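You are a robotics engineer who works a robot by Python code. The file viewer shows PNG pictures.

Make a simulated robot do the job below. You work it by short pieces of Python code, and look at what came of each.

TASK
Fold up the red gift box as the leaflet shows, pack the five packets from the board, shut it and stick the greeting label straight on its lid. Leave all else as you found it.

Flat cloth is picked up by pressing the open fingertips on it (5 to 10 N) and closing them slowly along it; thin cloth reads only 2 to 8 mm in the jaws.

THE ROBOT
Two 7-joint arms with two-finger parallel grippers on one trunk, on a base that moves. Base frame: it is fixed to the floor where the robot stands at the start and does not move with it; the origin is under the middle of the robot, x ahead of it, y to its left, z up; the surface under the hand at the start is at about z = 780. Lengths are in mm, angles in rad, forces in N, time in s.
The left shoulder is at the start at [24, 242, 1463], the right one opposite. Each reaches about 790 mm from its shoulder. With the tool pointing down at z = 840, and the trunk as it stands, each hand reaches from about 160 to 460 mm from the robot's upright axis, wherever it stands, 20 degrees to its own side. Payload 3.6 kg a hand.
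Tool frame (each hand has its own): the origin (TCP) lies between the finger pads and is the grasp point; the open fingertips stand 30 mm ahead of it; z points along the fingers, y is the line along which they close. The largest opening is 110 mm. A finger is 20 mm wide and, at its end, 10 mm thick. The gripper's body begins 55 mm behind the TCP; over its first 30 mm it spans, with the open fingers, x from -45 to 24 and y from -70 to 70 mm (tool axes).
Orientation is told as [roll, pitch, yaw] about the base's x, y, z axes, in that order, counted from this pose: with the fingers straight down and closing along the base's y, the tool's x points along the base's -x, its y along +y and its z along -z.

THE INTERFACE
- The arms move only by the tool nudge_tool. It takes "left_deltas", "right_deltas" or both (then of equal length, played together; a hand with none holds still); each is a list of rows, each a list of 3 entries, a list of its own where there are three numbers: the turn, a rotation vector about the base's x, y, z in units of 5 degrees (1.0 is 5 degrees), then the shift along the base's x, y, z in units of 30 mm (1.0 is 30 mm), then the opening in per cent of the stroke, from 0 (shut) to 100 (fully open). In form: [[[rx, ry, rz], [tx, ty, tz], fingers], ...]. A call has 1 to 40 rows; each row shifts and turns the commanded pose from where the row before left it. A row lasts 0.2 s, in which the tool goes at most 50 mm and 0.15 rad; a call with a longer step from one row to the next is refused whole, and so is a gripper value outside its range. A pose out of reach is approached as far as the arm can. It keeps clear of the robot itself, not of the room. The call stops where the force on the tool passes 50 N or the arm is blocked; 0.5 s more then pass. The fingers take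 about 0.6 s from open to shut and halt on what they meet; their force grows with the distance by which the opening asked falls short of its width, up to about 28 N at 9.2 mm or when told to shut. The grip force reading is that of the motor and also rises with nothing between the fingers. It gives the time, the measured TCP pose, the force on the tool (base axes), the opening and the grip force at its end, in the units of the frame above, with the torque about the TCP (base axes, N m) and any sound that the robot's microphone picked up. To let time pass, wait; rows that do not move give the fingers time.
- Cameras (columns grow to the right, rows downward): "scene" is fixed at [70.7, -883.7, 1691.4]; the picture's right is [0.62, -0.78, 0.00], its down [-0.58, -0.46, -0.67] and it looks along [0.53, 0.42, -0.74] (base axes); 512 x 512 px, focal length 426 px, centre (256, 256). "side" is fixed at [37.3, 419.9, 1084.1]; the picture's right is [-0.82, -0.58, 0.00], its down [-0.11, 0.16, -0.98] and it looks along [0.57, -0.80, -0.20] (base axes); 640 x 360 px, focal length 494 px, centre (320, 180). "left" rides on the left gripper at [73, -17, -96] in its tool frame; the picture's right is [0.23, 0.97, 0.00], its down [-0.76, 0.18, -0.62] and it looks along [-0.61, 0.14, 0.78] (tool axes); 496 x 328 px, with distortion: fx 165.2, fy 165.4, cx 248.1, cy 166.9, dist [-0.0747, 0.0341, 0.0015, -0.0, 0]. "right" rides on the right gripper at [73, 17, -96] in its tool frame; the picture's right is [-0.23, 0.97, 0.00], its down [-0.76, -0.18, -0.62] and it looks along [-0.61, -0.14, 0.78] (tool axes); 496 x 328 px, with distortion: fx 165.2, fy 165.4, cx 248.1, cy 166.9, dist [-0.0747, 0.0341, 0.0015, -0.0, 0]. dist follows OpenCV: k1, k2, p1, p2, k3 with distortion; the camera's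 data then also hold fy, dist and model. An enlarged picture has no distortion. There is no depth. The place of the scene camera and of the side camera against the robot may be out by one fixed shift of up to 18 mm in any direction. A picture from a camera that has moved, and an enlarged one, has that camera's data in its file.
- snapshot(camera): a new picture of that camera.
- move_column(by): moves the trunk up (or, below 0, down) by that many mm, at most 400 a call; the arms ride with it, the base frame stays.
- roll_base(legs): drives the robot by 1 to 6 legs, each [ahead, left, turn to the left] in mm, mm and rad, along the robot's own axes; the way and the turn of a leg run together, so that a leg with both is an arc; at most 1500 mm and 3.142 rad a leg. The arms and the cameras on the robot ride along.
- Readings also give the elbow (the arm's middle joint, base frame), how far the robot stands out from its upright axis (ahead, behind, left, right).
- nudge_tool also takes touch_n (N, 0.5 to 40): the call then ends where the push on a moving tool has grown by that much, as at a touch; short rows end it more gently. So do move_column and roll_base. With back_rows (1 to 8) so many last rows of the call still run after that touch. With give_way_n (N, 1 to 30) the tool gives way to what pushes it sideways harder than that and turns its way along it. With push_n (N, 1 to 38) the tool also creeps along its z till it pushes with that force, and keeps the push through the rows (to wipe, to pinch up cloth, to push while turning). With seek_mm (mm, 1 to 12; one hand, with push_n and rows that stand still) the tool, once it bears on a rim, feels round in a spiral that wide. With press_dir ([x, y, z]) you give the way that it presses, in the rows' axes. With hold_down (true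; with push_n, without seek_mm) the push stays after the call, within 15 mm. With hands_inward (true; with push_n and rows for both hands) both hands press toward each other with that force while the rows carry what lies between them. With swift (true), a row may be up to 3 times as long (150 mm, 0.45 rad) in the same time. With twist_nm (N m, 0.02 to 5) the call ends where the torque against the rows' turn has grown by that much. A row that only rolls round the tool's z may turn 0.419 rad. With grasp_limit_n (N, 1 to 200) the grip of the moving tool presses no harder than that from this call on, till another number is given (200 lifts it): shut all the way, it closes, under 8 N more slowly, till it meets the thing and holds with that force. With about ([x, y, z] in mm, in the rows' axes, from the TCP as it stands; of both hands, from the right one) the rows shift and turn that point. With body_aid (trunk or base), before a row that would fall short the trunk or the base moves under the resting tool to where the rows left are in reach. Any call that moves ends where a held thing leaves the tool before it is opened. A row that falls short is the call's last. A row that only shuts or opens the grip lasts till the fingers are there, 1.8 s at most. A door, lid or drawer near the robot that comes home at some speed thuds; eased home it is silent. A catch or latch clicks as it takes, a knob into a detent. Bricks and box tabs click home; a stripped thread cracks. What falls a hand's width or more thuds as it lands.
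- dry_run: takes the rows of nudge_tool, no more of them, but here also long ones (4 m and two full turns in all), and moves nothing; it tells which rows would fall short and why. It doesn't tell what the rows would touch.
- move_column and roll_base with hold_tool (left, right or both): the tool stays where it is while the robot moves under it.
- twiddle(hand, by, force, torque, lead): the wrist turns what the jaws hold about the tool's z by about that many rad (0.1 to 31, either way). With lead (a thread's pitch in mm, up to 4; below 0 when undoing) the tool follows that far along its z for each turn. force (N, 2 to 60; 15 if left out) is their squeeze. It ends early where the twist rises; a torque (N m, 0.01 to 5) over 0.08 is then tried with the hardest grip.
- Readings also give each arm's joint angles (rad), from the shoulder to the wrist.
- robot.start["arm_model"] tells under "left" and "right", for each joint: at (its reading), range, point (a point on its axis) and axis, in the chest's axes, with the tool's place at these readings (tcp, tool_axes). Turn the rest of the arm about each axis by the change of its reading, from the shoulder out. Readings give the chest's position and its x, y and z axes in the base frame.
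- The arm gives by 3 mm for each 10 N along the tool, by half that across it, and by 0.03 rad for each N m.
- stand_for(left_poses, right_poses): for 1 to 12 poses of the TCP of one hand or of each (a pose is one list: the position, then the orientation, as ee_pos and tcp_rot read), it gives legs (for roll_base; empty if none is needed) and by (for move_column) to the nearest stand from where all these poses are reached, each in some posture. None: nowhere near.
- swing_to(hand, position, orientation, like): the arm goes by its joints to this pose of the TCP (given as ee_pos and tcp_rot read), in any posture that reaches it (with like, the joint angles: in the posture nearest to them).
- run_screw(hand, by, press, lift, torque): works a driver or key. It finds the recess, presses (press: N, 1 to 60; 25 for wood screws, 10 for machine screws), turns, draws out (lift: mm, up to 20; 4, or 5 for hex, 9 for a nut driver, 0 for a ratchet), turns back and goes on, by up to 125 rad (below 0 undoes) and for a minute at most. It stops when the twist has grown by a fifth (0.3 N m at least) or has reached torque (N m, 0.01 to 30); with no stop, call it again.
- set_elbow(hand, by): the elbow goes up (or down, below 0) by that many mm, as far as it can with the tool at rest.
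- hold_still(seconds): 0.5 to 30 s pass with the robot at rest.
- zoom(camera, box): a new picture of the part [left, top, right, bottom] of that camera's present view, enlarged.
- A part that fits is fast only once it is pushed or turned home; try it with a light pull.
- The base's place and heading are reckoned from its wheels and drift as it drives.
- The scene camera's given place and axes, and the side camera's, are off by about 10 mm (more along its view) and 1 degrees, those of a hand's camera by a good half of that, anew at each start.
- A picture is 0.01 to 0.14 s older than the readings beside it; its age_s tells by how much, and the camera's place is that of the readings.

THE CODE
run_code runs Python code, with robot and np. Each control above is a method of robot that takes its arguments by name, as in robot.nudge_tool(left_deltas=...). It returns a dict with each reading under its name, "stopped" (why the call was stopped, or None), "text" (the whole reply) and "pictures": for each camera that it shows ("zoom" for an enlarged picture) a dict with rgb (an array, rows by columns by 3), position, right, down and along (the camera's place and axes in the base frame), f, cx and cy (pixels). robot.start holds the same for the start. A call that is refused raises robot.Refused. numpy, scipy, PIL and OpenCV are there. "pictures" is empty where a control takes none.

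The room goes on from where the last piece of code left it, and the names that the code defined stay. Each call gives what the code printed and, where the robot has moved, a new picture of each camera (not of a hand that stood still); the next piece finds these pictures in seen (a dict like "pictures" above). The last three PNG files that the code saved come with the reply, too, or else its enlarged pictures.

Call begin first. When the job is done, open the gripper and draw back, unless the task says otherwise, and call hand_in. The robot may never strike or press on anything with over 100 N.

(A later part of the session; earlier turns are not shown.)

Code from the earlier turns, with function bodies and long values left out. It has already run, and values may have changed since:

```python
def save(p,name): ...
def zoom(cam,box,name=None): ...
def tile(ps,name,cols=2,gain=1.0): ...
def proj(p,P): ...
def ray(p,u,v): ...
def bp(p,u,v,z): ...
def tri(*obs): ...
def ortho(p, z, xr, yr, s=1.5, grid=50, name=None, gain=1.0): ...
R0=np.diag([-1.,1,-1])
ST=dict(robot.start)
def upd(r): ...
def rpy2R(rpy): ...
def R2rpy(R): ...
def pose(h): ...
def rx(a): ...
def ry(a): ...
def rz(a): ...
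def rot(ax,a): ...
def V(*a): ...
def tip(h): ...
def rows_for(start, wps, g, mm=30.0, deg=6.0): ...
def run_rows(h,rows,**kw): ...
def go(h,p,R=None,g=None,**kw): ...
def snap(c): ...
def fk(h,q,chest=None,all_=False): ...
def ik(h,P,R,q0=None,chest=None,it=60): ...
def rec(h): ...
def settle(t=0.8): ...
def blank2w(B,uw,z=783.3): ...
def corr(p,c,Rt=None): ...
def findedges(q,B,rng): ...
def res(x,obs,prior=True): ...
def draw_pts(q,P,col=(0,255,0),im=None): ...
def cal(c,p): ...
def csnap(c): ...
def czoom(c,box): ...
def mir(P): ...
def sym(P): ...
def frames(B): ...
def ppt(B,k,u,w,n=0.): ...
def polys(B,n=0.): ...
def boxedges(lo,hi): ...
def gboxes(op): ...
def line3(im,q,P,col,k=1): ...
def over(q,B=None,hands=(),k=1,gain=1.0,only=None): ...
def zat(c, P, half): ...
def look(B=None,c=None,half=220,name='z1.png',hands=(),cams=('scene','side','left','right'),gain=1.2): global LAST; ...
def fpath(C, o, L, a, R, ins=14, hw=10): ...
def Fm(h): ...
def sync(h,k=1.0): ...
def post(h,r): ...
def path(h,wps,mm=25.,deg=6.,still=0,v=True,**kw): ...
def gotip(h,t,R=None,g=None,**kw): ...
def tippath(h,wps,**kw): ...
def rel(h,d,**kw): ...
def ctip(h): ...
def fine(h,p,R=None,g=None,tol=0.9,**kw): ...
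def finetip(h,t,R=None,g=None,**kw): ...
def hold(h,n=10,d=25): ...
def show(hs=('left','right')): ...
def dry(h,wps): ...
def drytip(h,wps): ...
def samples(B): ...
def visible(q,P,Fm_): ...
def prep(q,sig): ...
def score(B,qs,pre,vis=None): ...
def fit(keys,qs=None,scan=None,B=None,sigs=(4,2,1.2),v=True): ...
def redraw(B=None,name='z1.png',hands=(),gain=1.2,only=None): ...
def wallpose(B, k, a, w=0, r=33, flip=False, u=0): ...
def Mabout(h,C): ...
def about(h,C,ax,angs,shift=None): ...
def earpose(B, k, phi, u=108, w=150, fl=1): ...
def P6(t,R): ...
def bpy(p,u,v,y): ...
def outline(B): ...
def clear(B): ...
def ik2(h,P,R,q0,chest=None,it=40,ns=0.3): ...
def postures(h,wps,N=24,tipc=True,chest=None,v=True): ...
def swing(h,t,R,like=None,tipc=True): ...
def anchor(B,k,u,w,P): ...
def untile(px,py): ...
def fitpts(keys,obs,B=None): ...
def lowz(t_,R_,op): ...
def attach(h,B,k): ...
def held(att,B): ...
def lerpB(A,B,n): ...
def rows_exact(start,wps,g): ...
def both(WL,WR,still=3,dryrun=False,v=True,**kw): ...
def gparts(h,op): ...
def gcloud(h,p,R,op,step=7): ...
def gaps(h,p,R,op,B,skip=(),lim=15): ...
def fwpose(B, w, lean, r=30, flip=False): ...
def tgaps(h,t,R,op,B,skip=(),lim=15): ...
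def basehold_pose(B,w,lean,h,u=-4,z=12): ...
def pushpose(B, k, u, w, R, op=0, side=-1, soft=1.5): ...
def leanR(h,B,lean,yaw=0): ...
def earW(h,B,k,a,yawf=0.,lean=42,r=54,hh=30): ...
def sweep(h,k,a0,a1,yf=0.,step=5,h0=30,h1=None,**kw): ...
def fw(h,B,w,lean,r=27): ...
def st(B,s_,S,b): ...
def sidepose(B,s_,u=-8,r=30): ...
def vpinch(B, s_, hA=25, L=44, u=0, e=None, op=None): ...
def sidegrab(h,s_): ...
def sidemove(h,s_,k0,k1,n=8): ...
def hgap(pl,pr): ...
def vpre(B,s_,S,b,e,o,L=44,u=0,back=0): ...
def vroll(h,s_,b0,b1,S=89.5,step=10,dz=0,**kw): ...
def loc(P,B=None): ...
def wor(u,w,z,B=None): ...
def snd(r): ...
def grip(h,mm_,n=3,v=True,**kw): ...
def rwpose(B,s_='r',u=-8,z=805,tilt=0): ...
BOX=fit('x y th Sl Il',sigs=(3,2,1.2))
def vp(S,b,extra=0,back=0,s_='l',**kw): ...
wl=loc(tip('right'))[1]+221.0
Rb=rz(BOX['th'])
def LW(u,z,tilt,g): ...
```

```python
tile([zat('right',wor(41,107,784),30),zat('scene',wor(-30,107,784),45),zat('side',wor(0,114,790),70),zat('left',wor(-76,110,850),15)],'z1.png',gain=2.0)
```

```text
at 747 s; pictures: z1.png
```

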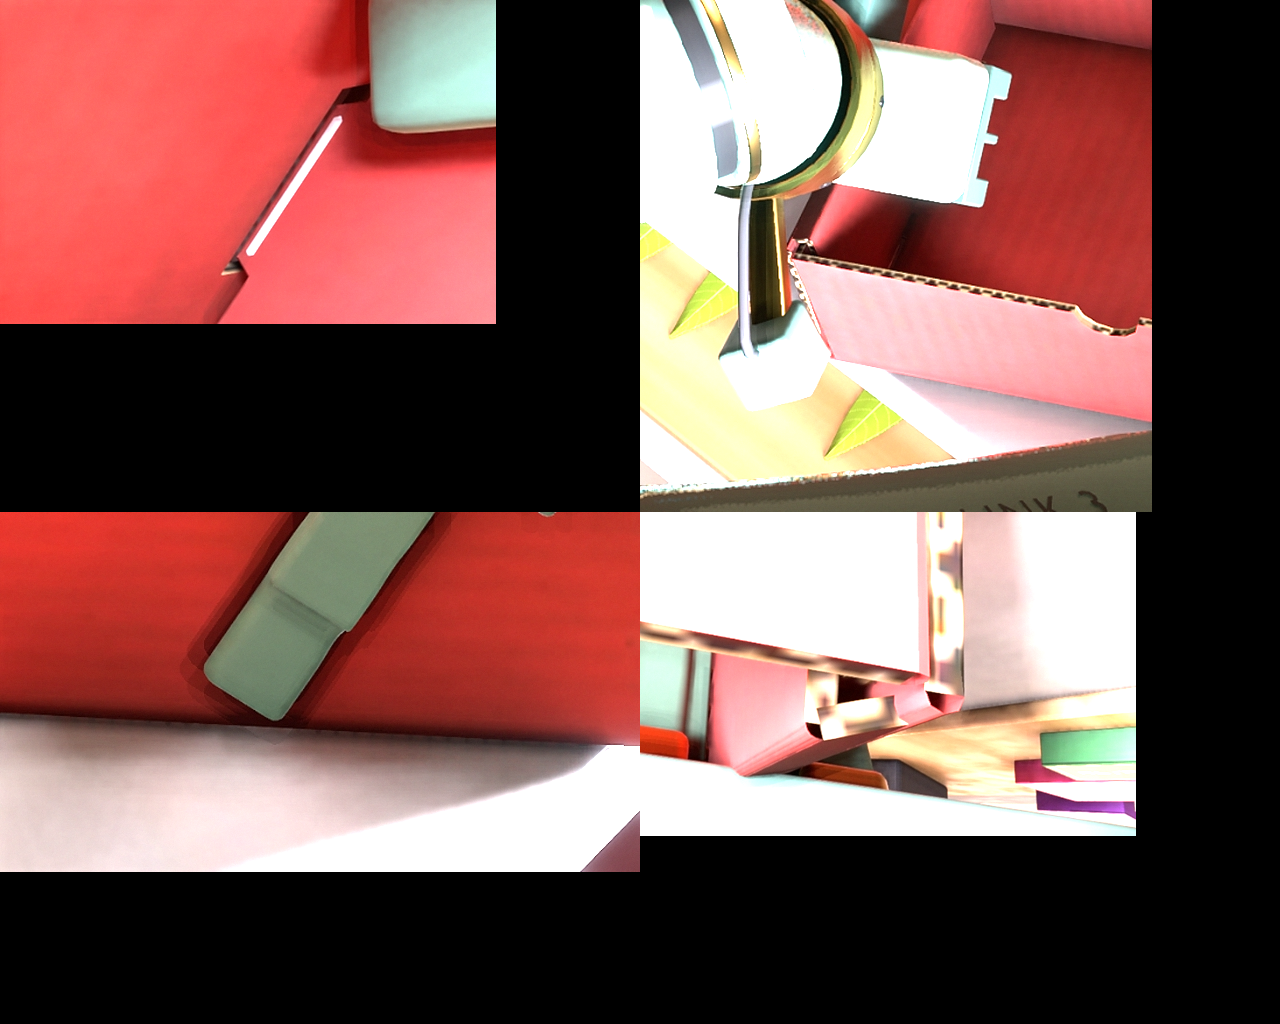

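```python
r=grip('left',9.5,n=4)
if 'click' not in r['text']:
    r=rel('left',rz(BOX['th'])@V(0,1.0,-1),still=4)
tile([zat('right',wor(41,107,784),30),zat('left',wor(-76,110,850),15)],'z1.png',gain=1.5)
```

```text
L tip [ 403.3 -269.8  792.4] rpy [  0.2 -30.4  27.3] F [0.4 0.5 2.6] M [-0.06, 0.08, 0.0] op 10.3 g 0.1 
>> heard: click, click
L tip [ 404.8 -270.1  788.7] rpy [ -0.2 -31.3  27.3] F [-0.2  1.7 16.9] M [-0.3, 0.67, 0.07] op 10.7 g 1.6
at 750 s; pictures: scene, side, z1.png
```

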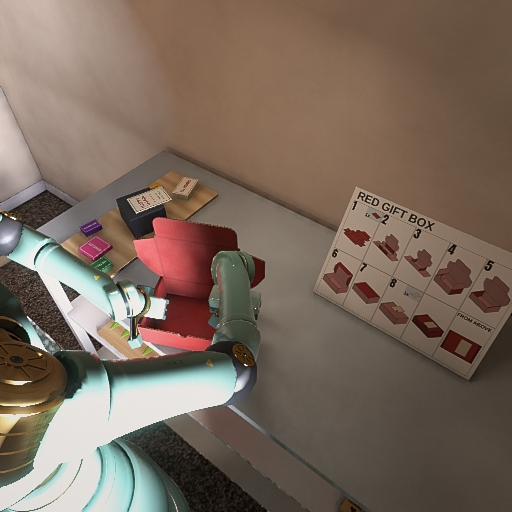

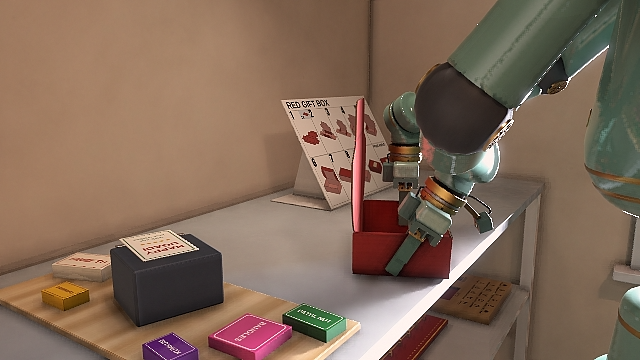

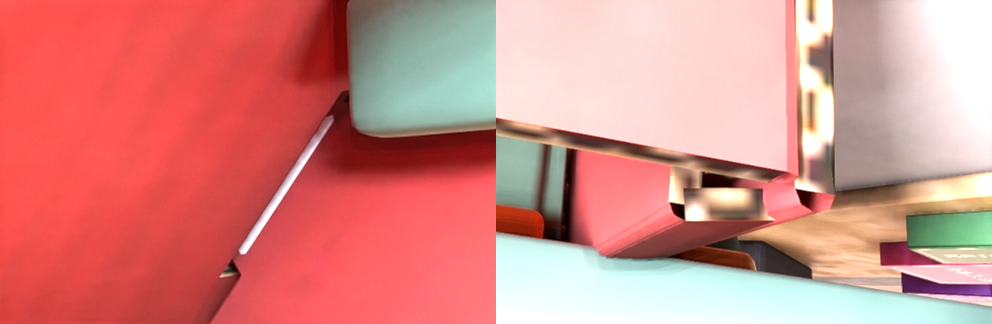

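```python
rel('left',[0,0,7],v=False,still=2);sync('left')
grip('left',34,n=4)
t_=ctip('left');Rb=rz(BOX['th'])
tippath('left',[(t_+[0,0,25],Rb@ry(-33)@R0),(wor(0,wl,870),Rb@ry(-16)@R0),(wor(-10,wl,905),Rb@R0),(wor(-40,wl+60,930),Rb@R0)],mm=15,still=3)
BOX.update(Sl=90,ml=90,Il=90,eFl=90,eBl=90)
look(BOX,half=170);BOX=fit('x y th lid',sigs=(3,2,1.2));redraw(None)
tile([zat('right',wor(41,107,784),30),zat('scene',wor(0,107,800),90),zat('left',wor(0,-107,790),90)],'z2.png',gain=1.5)
```

```text
L tip [ 406.1 -269.7  792.2] rpy [ -0.2 -31.7  27.3] F [ 0.3 -0.6  1.5] M [-0.02, 0.05, 0.0] op 34.5 g 0.1 
L tip [ 323.3 -242.1  930.1] rpy [-0.3 -0.6 27.2] F [ 0.2 -0.2  0.2] M [0.01, 0.0, -0.03] op 34.5 g 0.0 
{'x': 440.1, 'y': -372.8, 'th': 26.7, 'lid': 4.8} 756
at 756 s; pictures: scene, left, side, z1.png, z2.png
```

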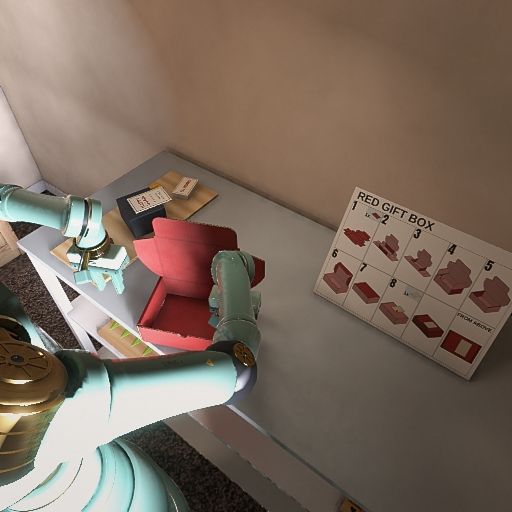

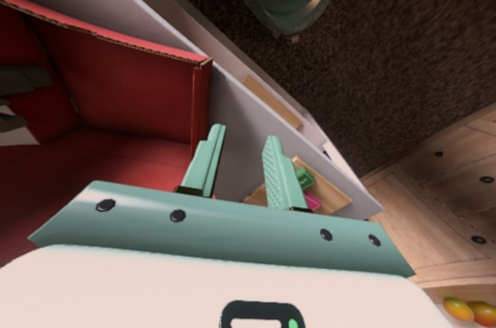

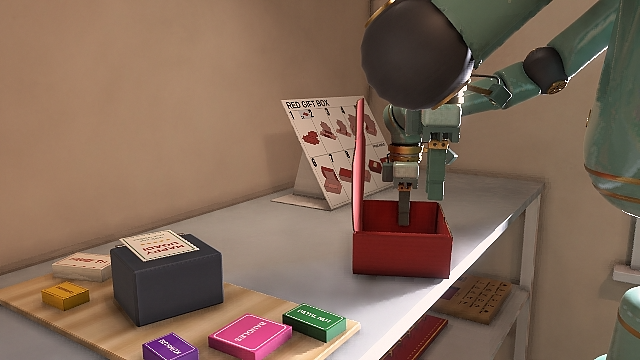

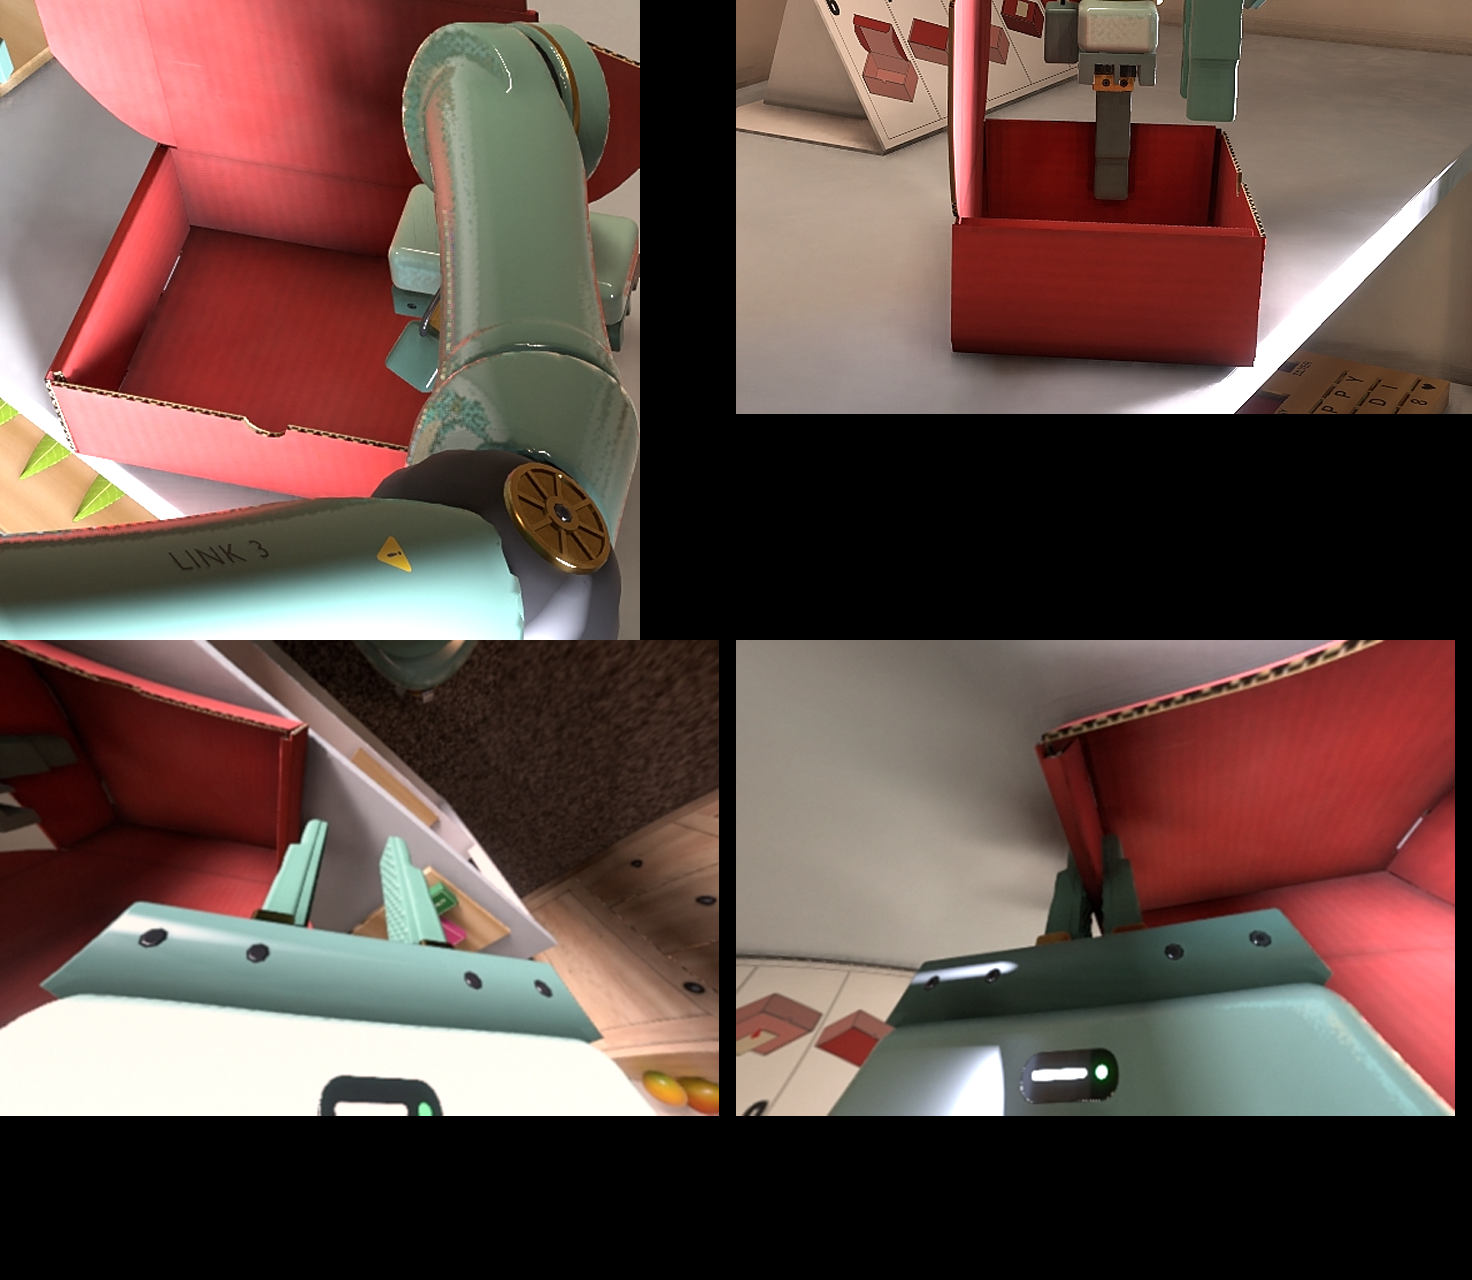

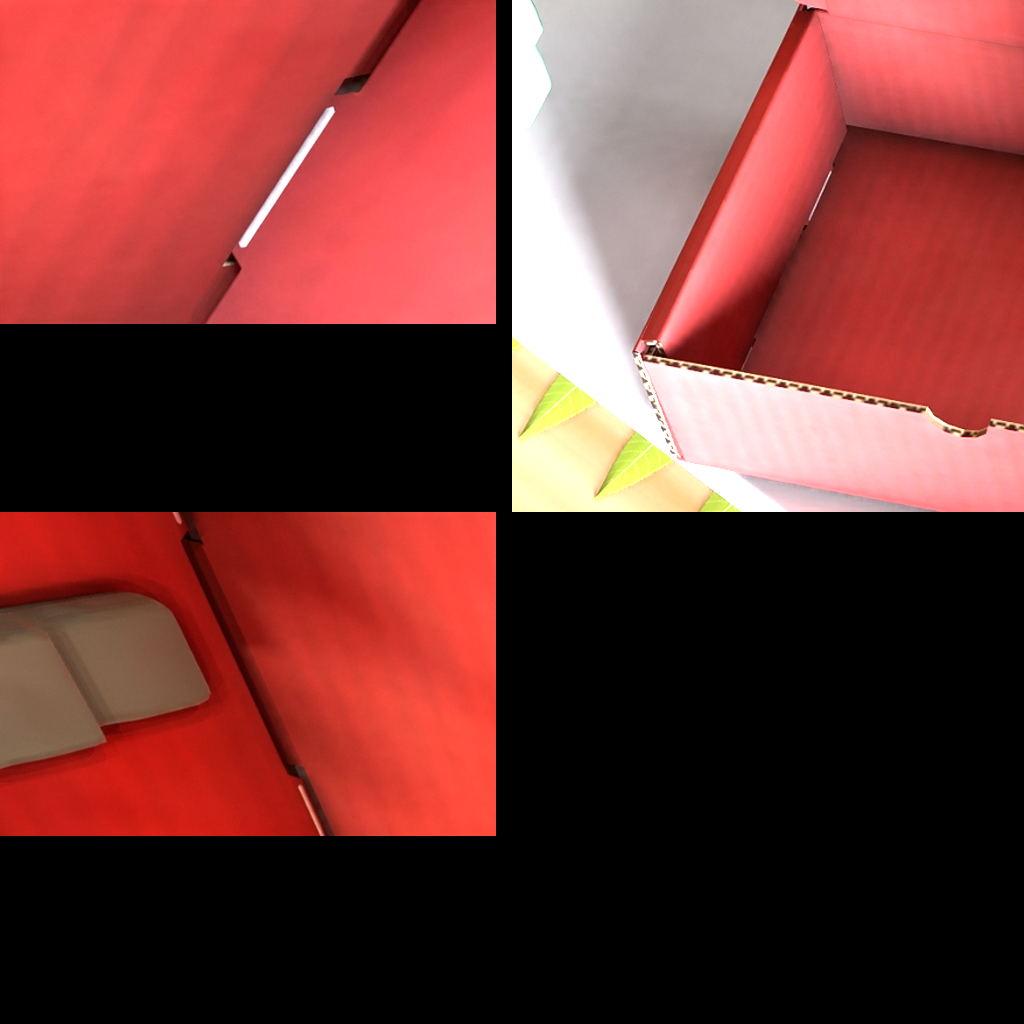

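```python
gotip('left',V(300,-60,960),rz(10)@R0,v=False)
BOX.update(x=438.5,y=-374.5,th=27.3)
sync('right');rel('right',[0,0,1],v=False);AR=attach('right',BOX,'base')
Bn={**BOX,'x':435,'y':-310,'th':0}
print([clear(b_) for b_ in lerpB(BOX,Bn,4)])
path('right',[held(AR,b_) for b_ in lerpB(BOX,Bn,16)],still=3);BOX=dict(Bn)
rel('right',[0,0,-1.5],still=2)
z0=zat('right',wor(-76,-110,850),25)
for g in (12,20,34): grip('right',g,n=3)
z1=zat('right',wor(-76,-110,850),25)
rel('right',[0,0,85],mm=15,still=2)
look(BOX,half=170);BOX=fit('x y th lid',sigs=(3,2,1.2));redraw(BOX)
tile([z0,z1,zat('side',wor(0,-107,810),90),zat('right',wor(-20,-107,800),70)],'z2.png',gain=1.5)
```

```text
[(163, 103, 334), (179, 90, 351), (198, 79, 359), (219, 70, 358)]
R tip [ 428.1 -422.   805.5] rpy [-0.2  0.   0. ] F [-0.2  0.9 -0.7] M [0.03, -0.01, 0.01] op 8.4 g 28.1 
R tip [ 428.4 -421.7  805.4] rpy [-0.2  0.   0. ] F [-0.5 -1.2 -0.3] M [-0.01, 0.1, 0.0] op 8.4 g 28.1 
R tip [ 429.  -420.4  803.6] rpy [-0.2  0.   0. ] F [ 0.7 -1.3  0.2] M [0.03, 0.0, -0.03] op 12.3 g 0.0 
R tip [ 429.3 -420.3  803.2] rpy [-0.2  0.1  0. ] F [ 0.2  0.  -0.1] M [0.01, -0.01, -0.03] op 20.2 g 0.4 
R tip [ 429.2 -420.6  803.6] rpy [-0.2  0.1  0. ] F [ 0.2  0.7 -1. ] M [0.0, 0.01, 0.01] op 34.3 g 0.0 
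R tip [ 429.5 -420.9  888.8] rpy [-0.2  0.   0. ] F [-0.5  1.   0. ] M [0.04, 0.02, 0.0] op 34.3 g 0.0 
{'x': 437.6, 'y': -310.9, 'th': -0.5, 'lid': 0.2} 837
at 768 s; pictures: scene, right, left, side, z1.png, z2.png
```

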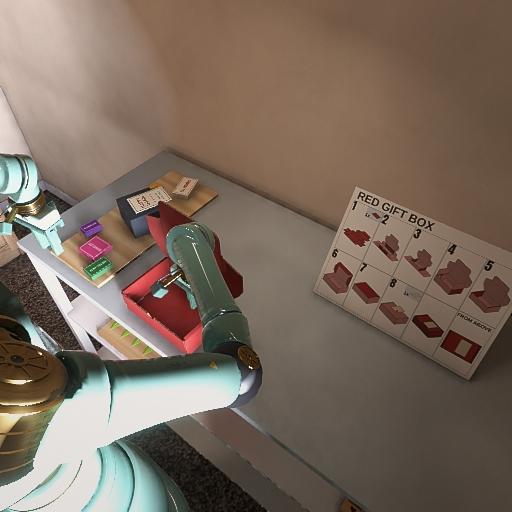

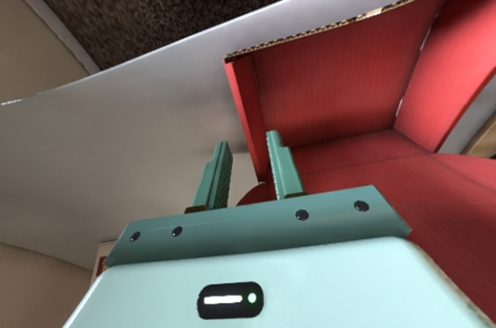

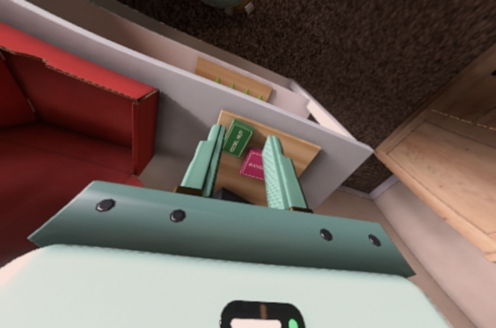

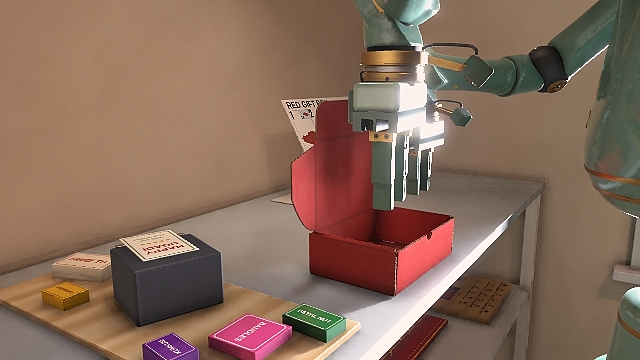

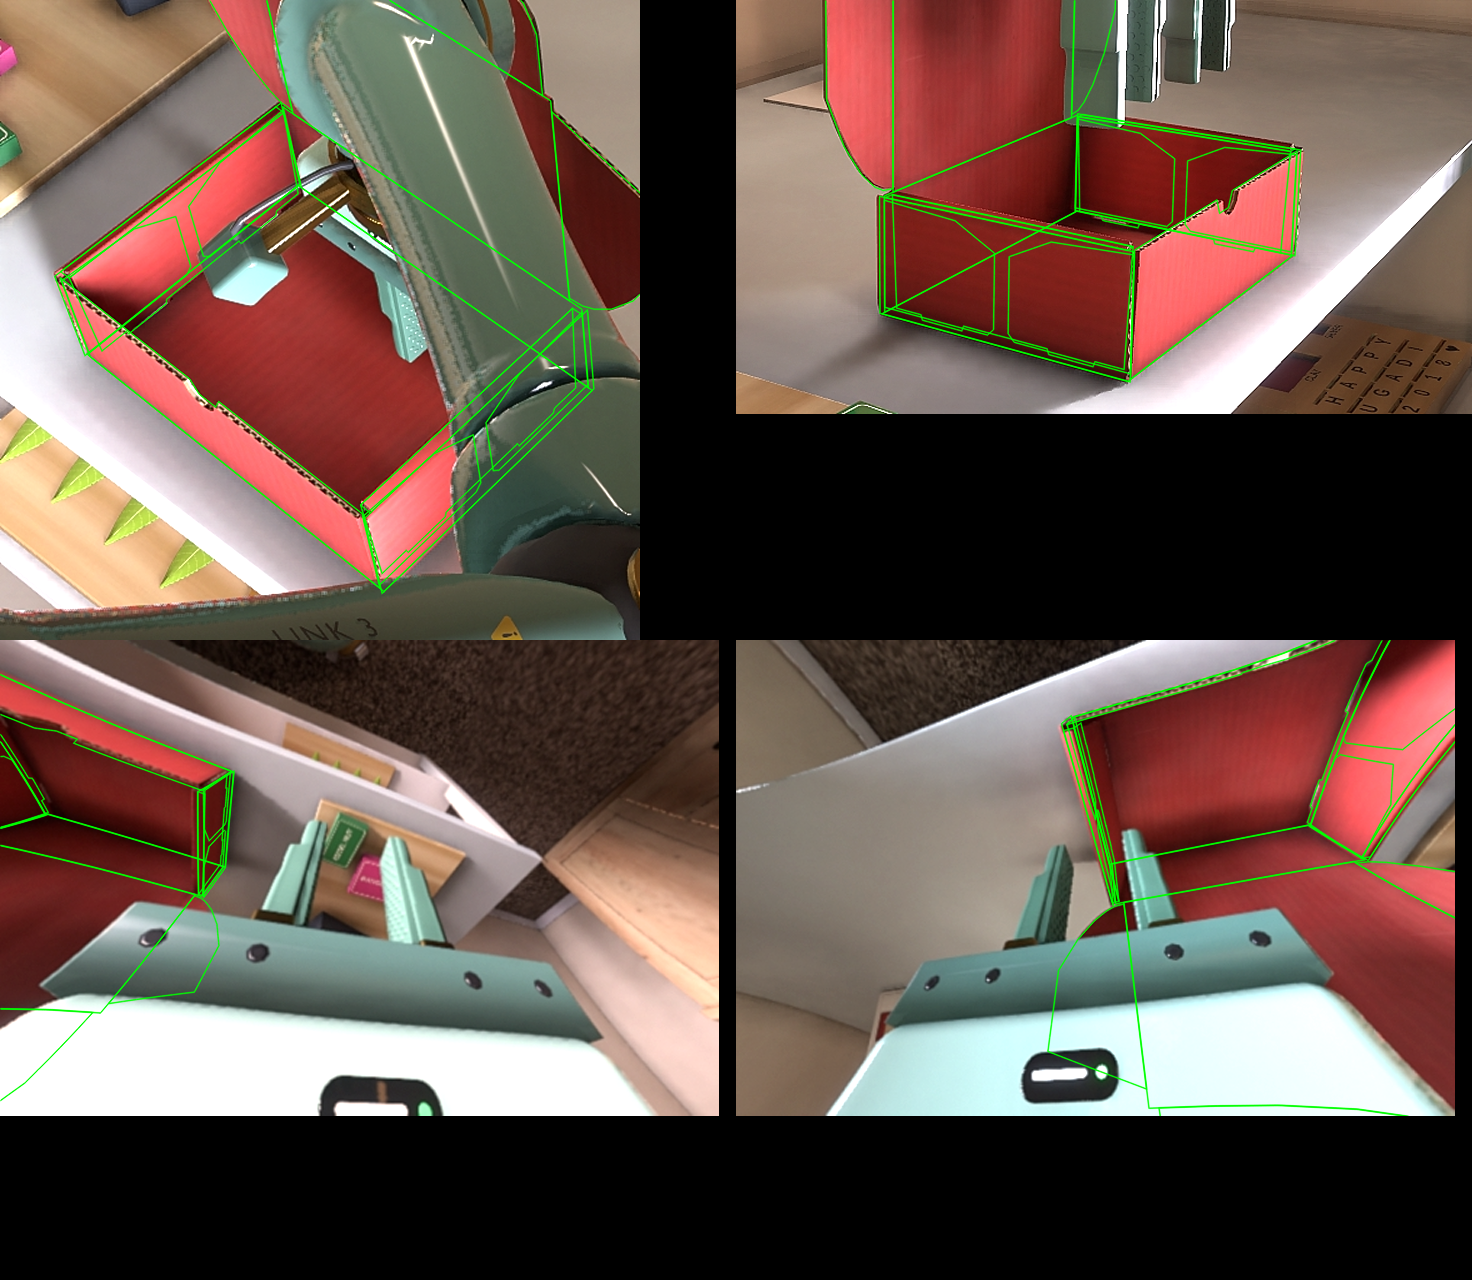

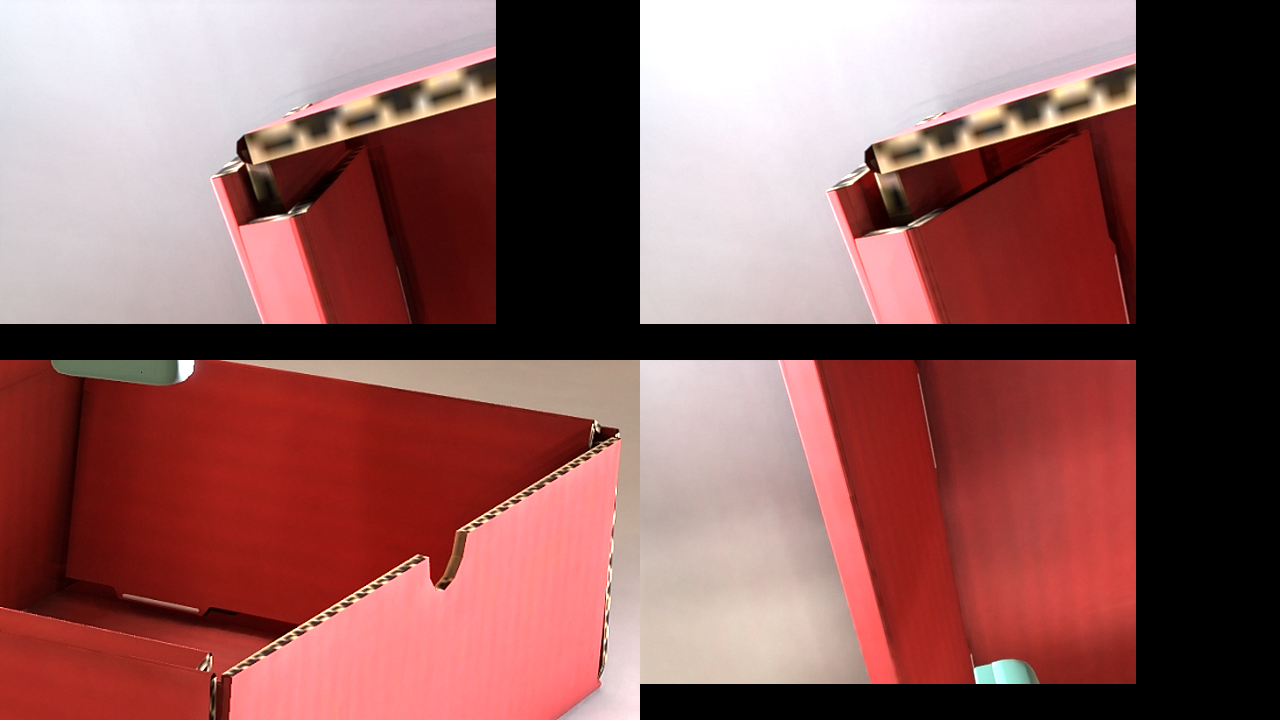

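```python
def latch(h,s_,dw=0):
    sg=1 if s_=='l' else -1;Rb=rz(BOX['th']);w_=sg*110.7+dw
    def LW(u,z,tilt,g,e=0): return (wor(u,w_-sg*e,z),Rb@ry(-tilt)@R0,g/1.1)
    tippath(h,[LW(0,880,0,44,5)],still=2,v=False)
    tippath(h,[LW(10,845,15,44,5),LW(20,820,33,44,5),LW(20,808,33,44,5),LW(20,808,33,32),LW(20,808,33,32)],mm=10,deg=4,still=2,v=False)
    finetip(h,*LW(20,808,33,32)[:2])
    for g in (24,18,13.8): grip(h,g,n=3,v=False)
    show(h);rel(h,[0,0,-11],mm=4,still=2)
    for i in range(12):
        r=rel(h,[0,0,-1.5],still=3,v=False)
        if Fm(h)[2]>14 or 'click' in r['text'] or tip(h)[2]<789.5: break
    show(h)
    for g in (11,10,9.5):
        r=grip(h,g,n=4)
        if 'click' in r['text'] or r['stopped']: break
    return r
print(loc(tip('right')))
r=latch('right','r',dw=0.5)
tile([zat('right',wor(-76,-110,850),20),zat('side',wor(0,-107,810),90)],'z1.png',gain=1.5)
```

```text
[  -7.2 -110.1  888.8]
R tip [ 457.  -421.1  807.1] rpy [  0.6 -33.2  -0.8] F [ 0.5  0.6 -0.2] M [0.0, 0.02, 0.02] op 14.1 g 0.3 
R tip [ 456.1 -420.8  797. ] rpy [  0.6 -33.2  -0.8] F [0.7 1.1 0.1] M [0.0, 0.0, 0.02] op 14.1 g 0.0 
R tip [ 456.3 -420.4  792.2] rpy [  0.5 -32.3  -0.6] F [-1.  -2.2 15.3] M [0.0, 0.7, -0.01] op 14.6 g 1.3 
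R tip [ 456.3 -420.2  792.2] rpy [  0.3 -32.1  -0.5] F [ 0.4 -2.4 16. ] M [0.01, 0.64, -0.05] op 13.1 g 4.9 
R tip [ 456.3 -420.3  792.2] rpy [  0.1 -32.1  -0.5] F [-0.7 -2.6 15.2] M [-0.05, 0.77, -0.01] op 12.5 g 7.8 
R tip [ 456.1 -420.1  792.1] rpy [  0.1 -32.   -0.5] F [-0.6 -3.7 15.2] M [-0.02, 0.76, 0.03] op 12.4 g 7.2
at 788 s; pictures: scene, right, side, z1.png
```

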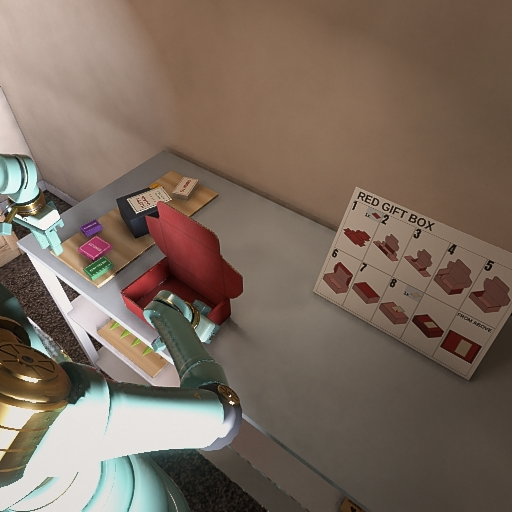

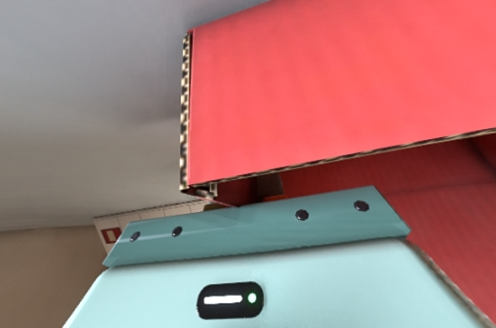

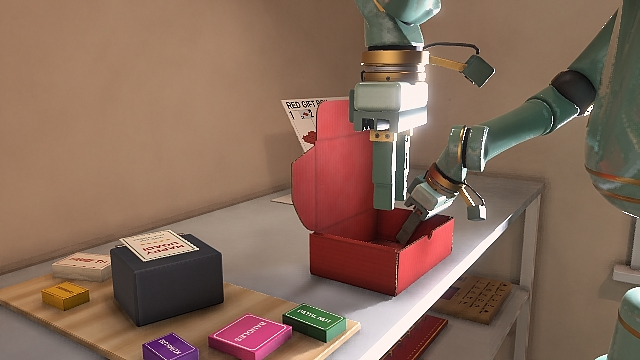

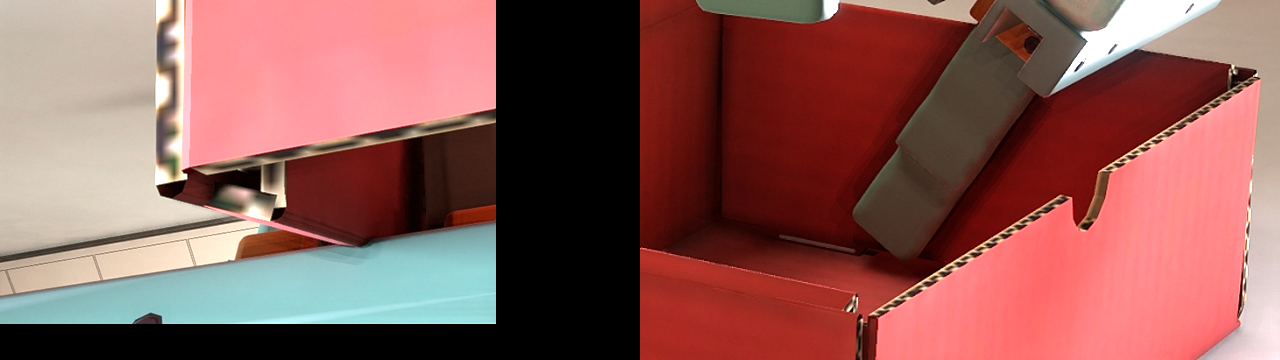

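```python
clicked=False
for g in (8,6.5,5,3.5):
    r=grip('right',g,n=4)
    if 'click' in r['text']: clicked=True;break
    if ST['right_opening']<10.2 or r['stopped']: break
if not clicked:
    r=grip('right',9.6,n=4);clicked='click' in r['text']
    for i in range(3):
        if clicked or Fm('right')[2]>19: break
        r=rel('right',[0,-0.3,-1.2],still=4);clicked='click' in r['text']
tile([zat('right',wor(-76,-110,850),20),zat('side',wor(0,-107,810),90)],'z1.png',gain=1.5)
```

```text
R tip [ 456.3 -419.9  792.2] rpy [  0.5 -32.2  -0.6] F [ 0.7 -3.9 15.3] M [-0.05, 0.46, -0.03] op 10.6 g 10.5 
R tip [ 456.2 -420.5  792.1] rpy [ -0.1 -32.1  -0.2] F [-0.7 -2.5 13.7] M [0.01, 0.49, -0.04] op 10.1 g 11.2 
R tip [ 455.5 -420.4  793. ] rpy [  0.1 -31.3   0.1] F [0.3 0.3 1.5] M [-0.05, 0.01, -0.01] op 9.4 g 1.6 
R tip [ 456.7 -420.6  791.2] rpy [  0.3 -32.2  -0.6] F [ 1.  -0.6 14. ] M [-0.06, 0.62, -0.03] op 9.6 g 2.7 
>> heard: click, click
R tip [ 456.6 -420.6  790.7] rpy [  0.3 -32.1  -0.6] F [ 0.8 -1.  16.1] M [-0.02, 0.76, -0.08] op 9.6 g 2.2
at 795 s; pictures: scene, side, z1.png
```

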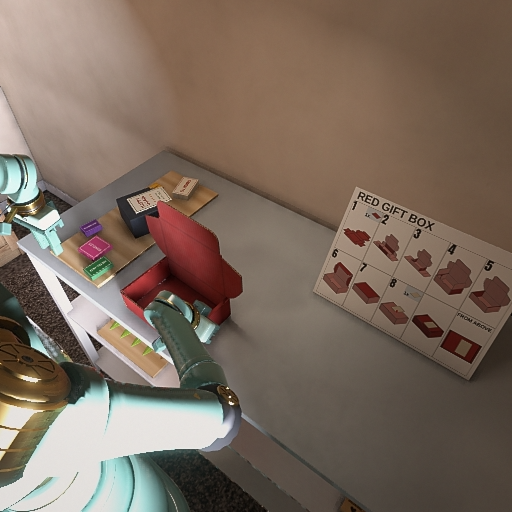

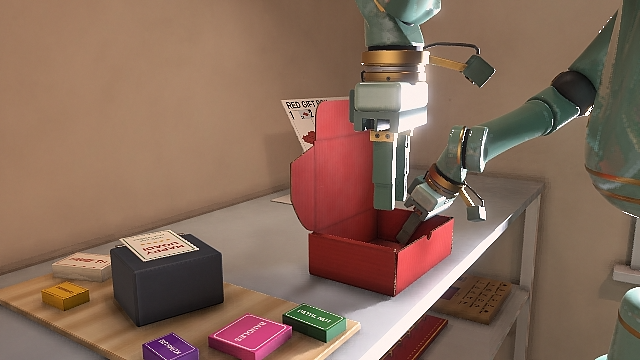

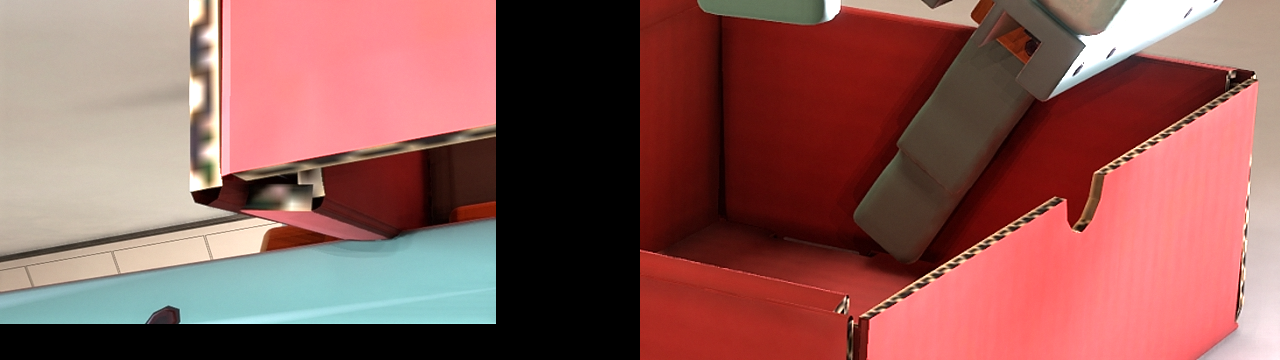

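```python
rel('right',[0,0,-2],still=4)
rel('right',[0,0,-1.5],still=4)
z0=zat('side',wor(0,-107,810),90)
grip('right',30,n=4)
rel('right',[0,0,10],v=False,still=2);sync('right')
t_=ctip('right');Rb=rz(BOX['th'])
tippath('right',[(t_+[0,0,25],Rb@ry(-33)@R0),(wor(0,-110,870),Rb@ry(-16)@R0),(wor(-10,-110,905),Rb@R0),(wor(-40,-60,950),Rb@R0)],mm=15,still=3)
tile([z0,zat('side',wor(0,-107,810),90),zat('right',wor(0,-107,790),90),zat('right',wor(0,107,790),90)],'z1.png',gain=1.7)
```

```text
note: off by [0.4 1.1 8.6]
R tip [ 456.5 -420.5  790.6] rpy [  0.2 -32.1  -0.7] F [ 0.2 -2.3 18.9] M [-0.04, 0.83, -0.05] op 9.6 g 2.7 
note: off by [0.3 1.3 9.8]
R tip [ 456.4 -420.3  790.2] rpy [  0.1 -31.9  -0.5] F [ 0.2 -3.1 21.1] M [-0.1, 0.95, -0.11] op 9.6 g 2.8 
R tip [ 457.6 -419.5  790.2] rpy [  0.3 -30.8  -0.3] F [-0.2  0.9  2.3] M [0.02, 0.07, 0.01] op 29.7 g 0.1 
R tip [ 398.1 -370.5  948.9] rpy [-0.2 -0.7 -0.4] F [-0.2 -0.1  0.4] M [0.04, 0.0, 0.0] op 29.7 g 0.0
at 804 s; pictures: scene, right, side, z1.png
```

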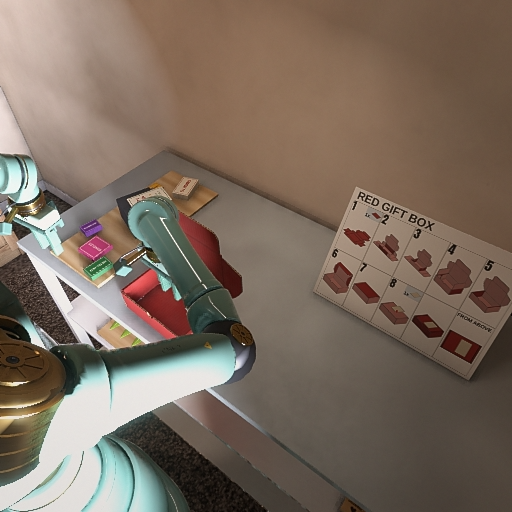

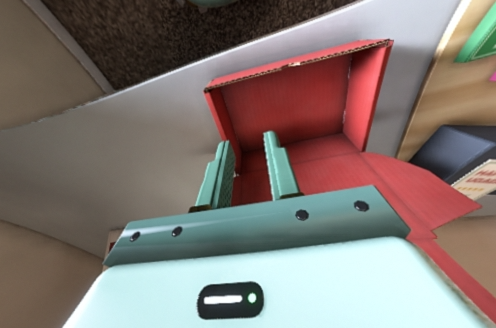

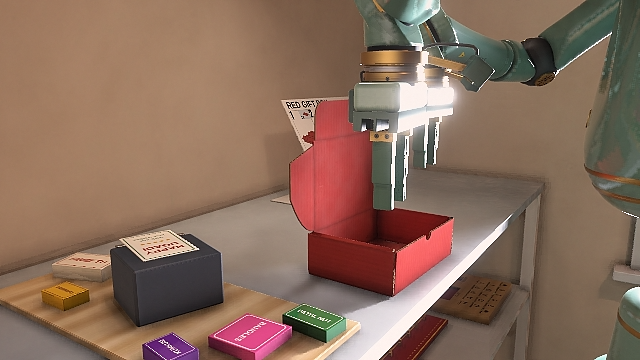

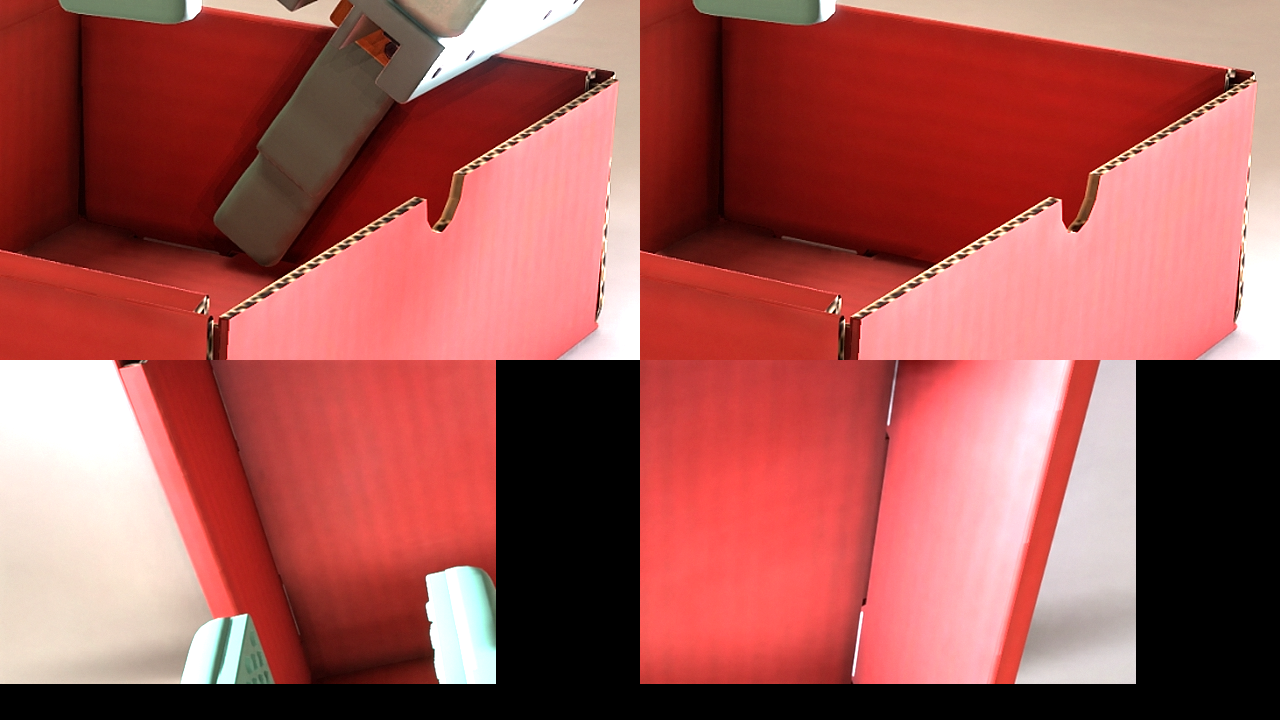

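```python
gotip('right',V(360,-520,960),R0,0,v=False)
look(BOX,half=170);BOX=fit('x y th lid',sigs=(3,2,1.2))
def ridge(h,s_,u=0):
    sg=1 if s_=='l' else -1;Rb=rz(BOX['th'])
    gotip(h,wor(u,sg*109.7,900),Rb@R0,0,v=False);finetip(h,wor(u,sg*109.7,860),Rb@R0,0)
    rel(h,[0,0,-14],touch_n=1.5,mm=1.5,still=0)
    for i in range(10):
        r=rel(h,[0,0,-1.5],still=2,v=False);print('  ',tip(h)[2],Fm(h))
        if Fm(h)[2]>20: break
    rel(h,[0,0,16],still=3,v=False);sync(h)
    rel(h,[0,0,-14],touch_n=1.5,mm=1.5,still=0)
    rel(h,[0,0,60],v=False)
ridge('left','l')
gotip('left',V(300,-80,960),R0,v=False)
ridge('right','r')
gotip('right',wor(-30,-17,930),R0,100,still=2)
tile([zat('right',wor(-40,-107,785),45),zat('right',wor(-40,107,785),45),zat('side',wor(0,-107,810),90),zat('scene',wor(20,107,800),60)],'z1.png',gain=1.7)
```

```text
{'x': 438.7, 'y': -308.3, 'th': -1.1, 'lid': 1.5} 919
L tip [ 440.5 -198.5  851.9] rpy [-0.1 -0.2 -1. ] F [-0.8  0.4  1.5] M [-0.02, 0.05, 0.0] op 0.0 g 19.6 STOP: stopped in row 8 (left hand): the force on the tool changed by as much
   851.90029999918 [-0.8 -0.4  1.5]
   851.6003749984988 [-2.6  0.3  6. ]
   851.9003749984987 [-1.7 -0.1  8.5]
>> heard: click, click, click, click
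   851.2000749999488 [-2.  -0.8 12.5]
   851.2003749984988 [-1.4 -0.4 15.4]
note: off by [ 0.2 -1.7  7.8]
   851.1003749984988 [-1.5 -0.3 19.5]
note: off by [ 0.3 -1.9  8.9]
   850.7005549981088 [-5.6 -1.2 22.1]
L tip [ 441.6 -198.5  851.2] rpy [ 0.  -0.1 -1. ] F [ 0.6 -0.9  0. ] M [0.02, 0.0, 0.04] op 0.0 g 20.6 STOP: stopped in row 7 (left hand): the force on the tool changed by as much
R tip [ 438.4 -417.4  853.1] rpy [-0.2  0.1 -1.4] F [-0.7  0.5  1.4] M [-0.01, 0.03, 0.04] op 0.1 g 21.7 STOP: stopped in row 8 (right hand): the force on the tool changed by as muc
   853.00002999999 [-0.1  0.6  3. ]
   852.30002999999 [-0.9 -0.8  7.4]
   852.3000599999799 [-2.2  0.5  7.2]
>> heard: click, click
   851.90023999968 [-0.9  0.3 11.8]
   851.9002549995587 [-1.6  0.2 17.7]
note: off by [-2.2  1.1  7.7]
   851.80074999663 [-0.2 -0.3 19.8]
note: off by [-0.9  1.1  8.9]
   851.50029999918 [-3.  -2.6 23.8]
R tip [ 438.7 -417.8  852.1] rpy [-0.3 -0.2 -1.3] F [-0.4 -0.3  1.6] M [-0.01, 0.04, 0.0] op 0.1 g 22.6 STOP: stopped in row 7 (right hand): the force on the tool changed by as muc
R tip [ 405.3 -324.8  928.7] rpy [0.2 0.2 0.1] F [-0.4  0.2  0. ] M [-0.01, 0.01, 0.01] op 110.0 g 0.1
at 840 s; pictures: scene, right, left, side, z1.png
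```

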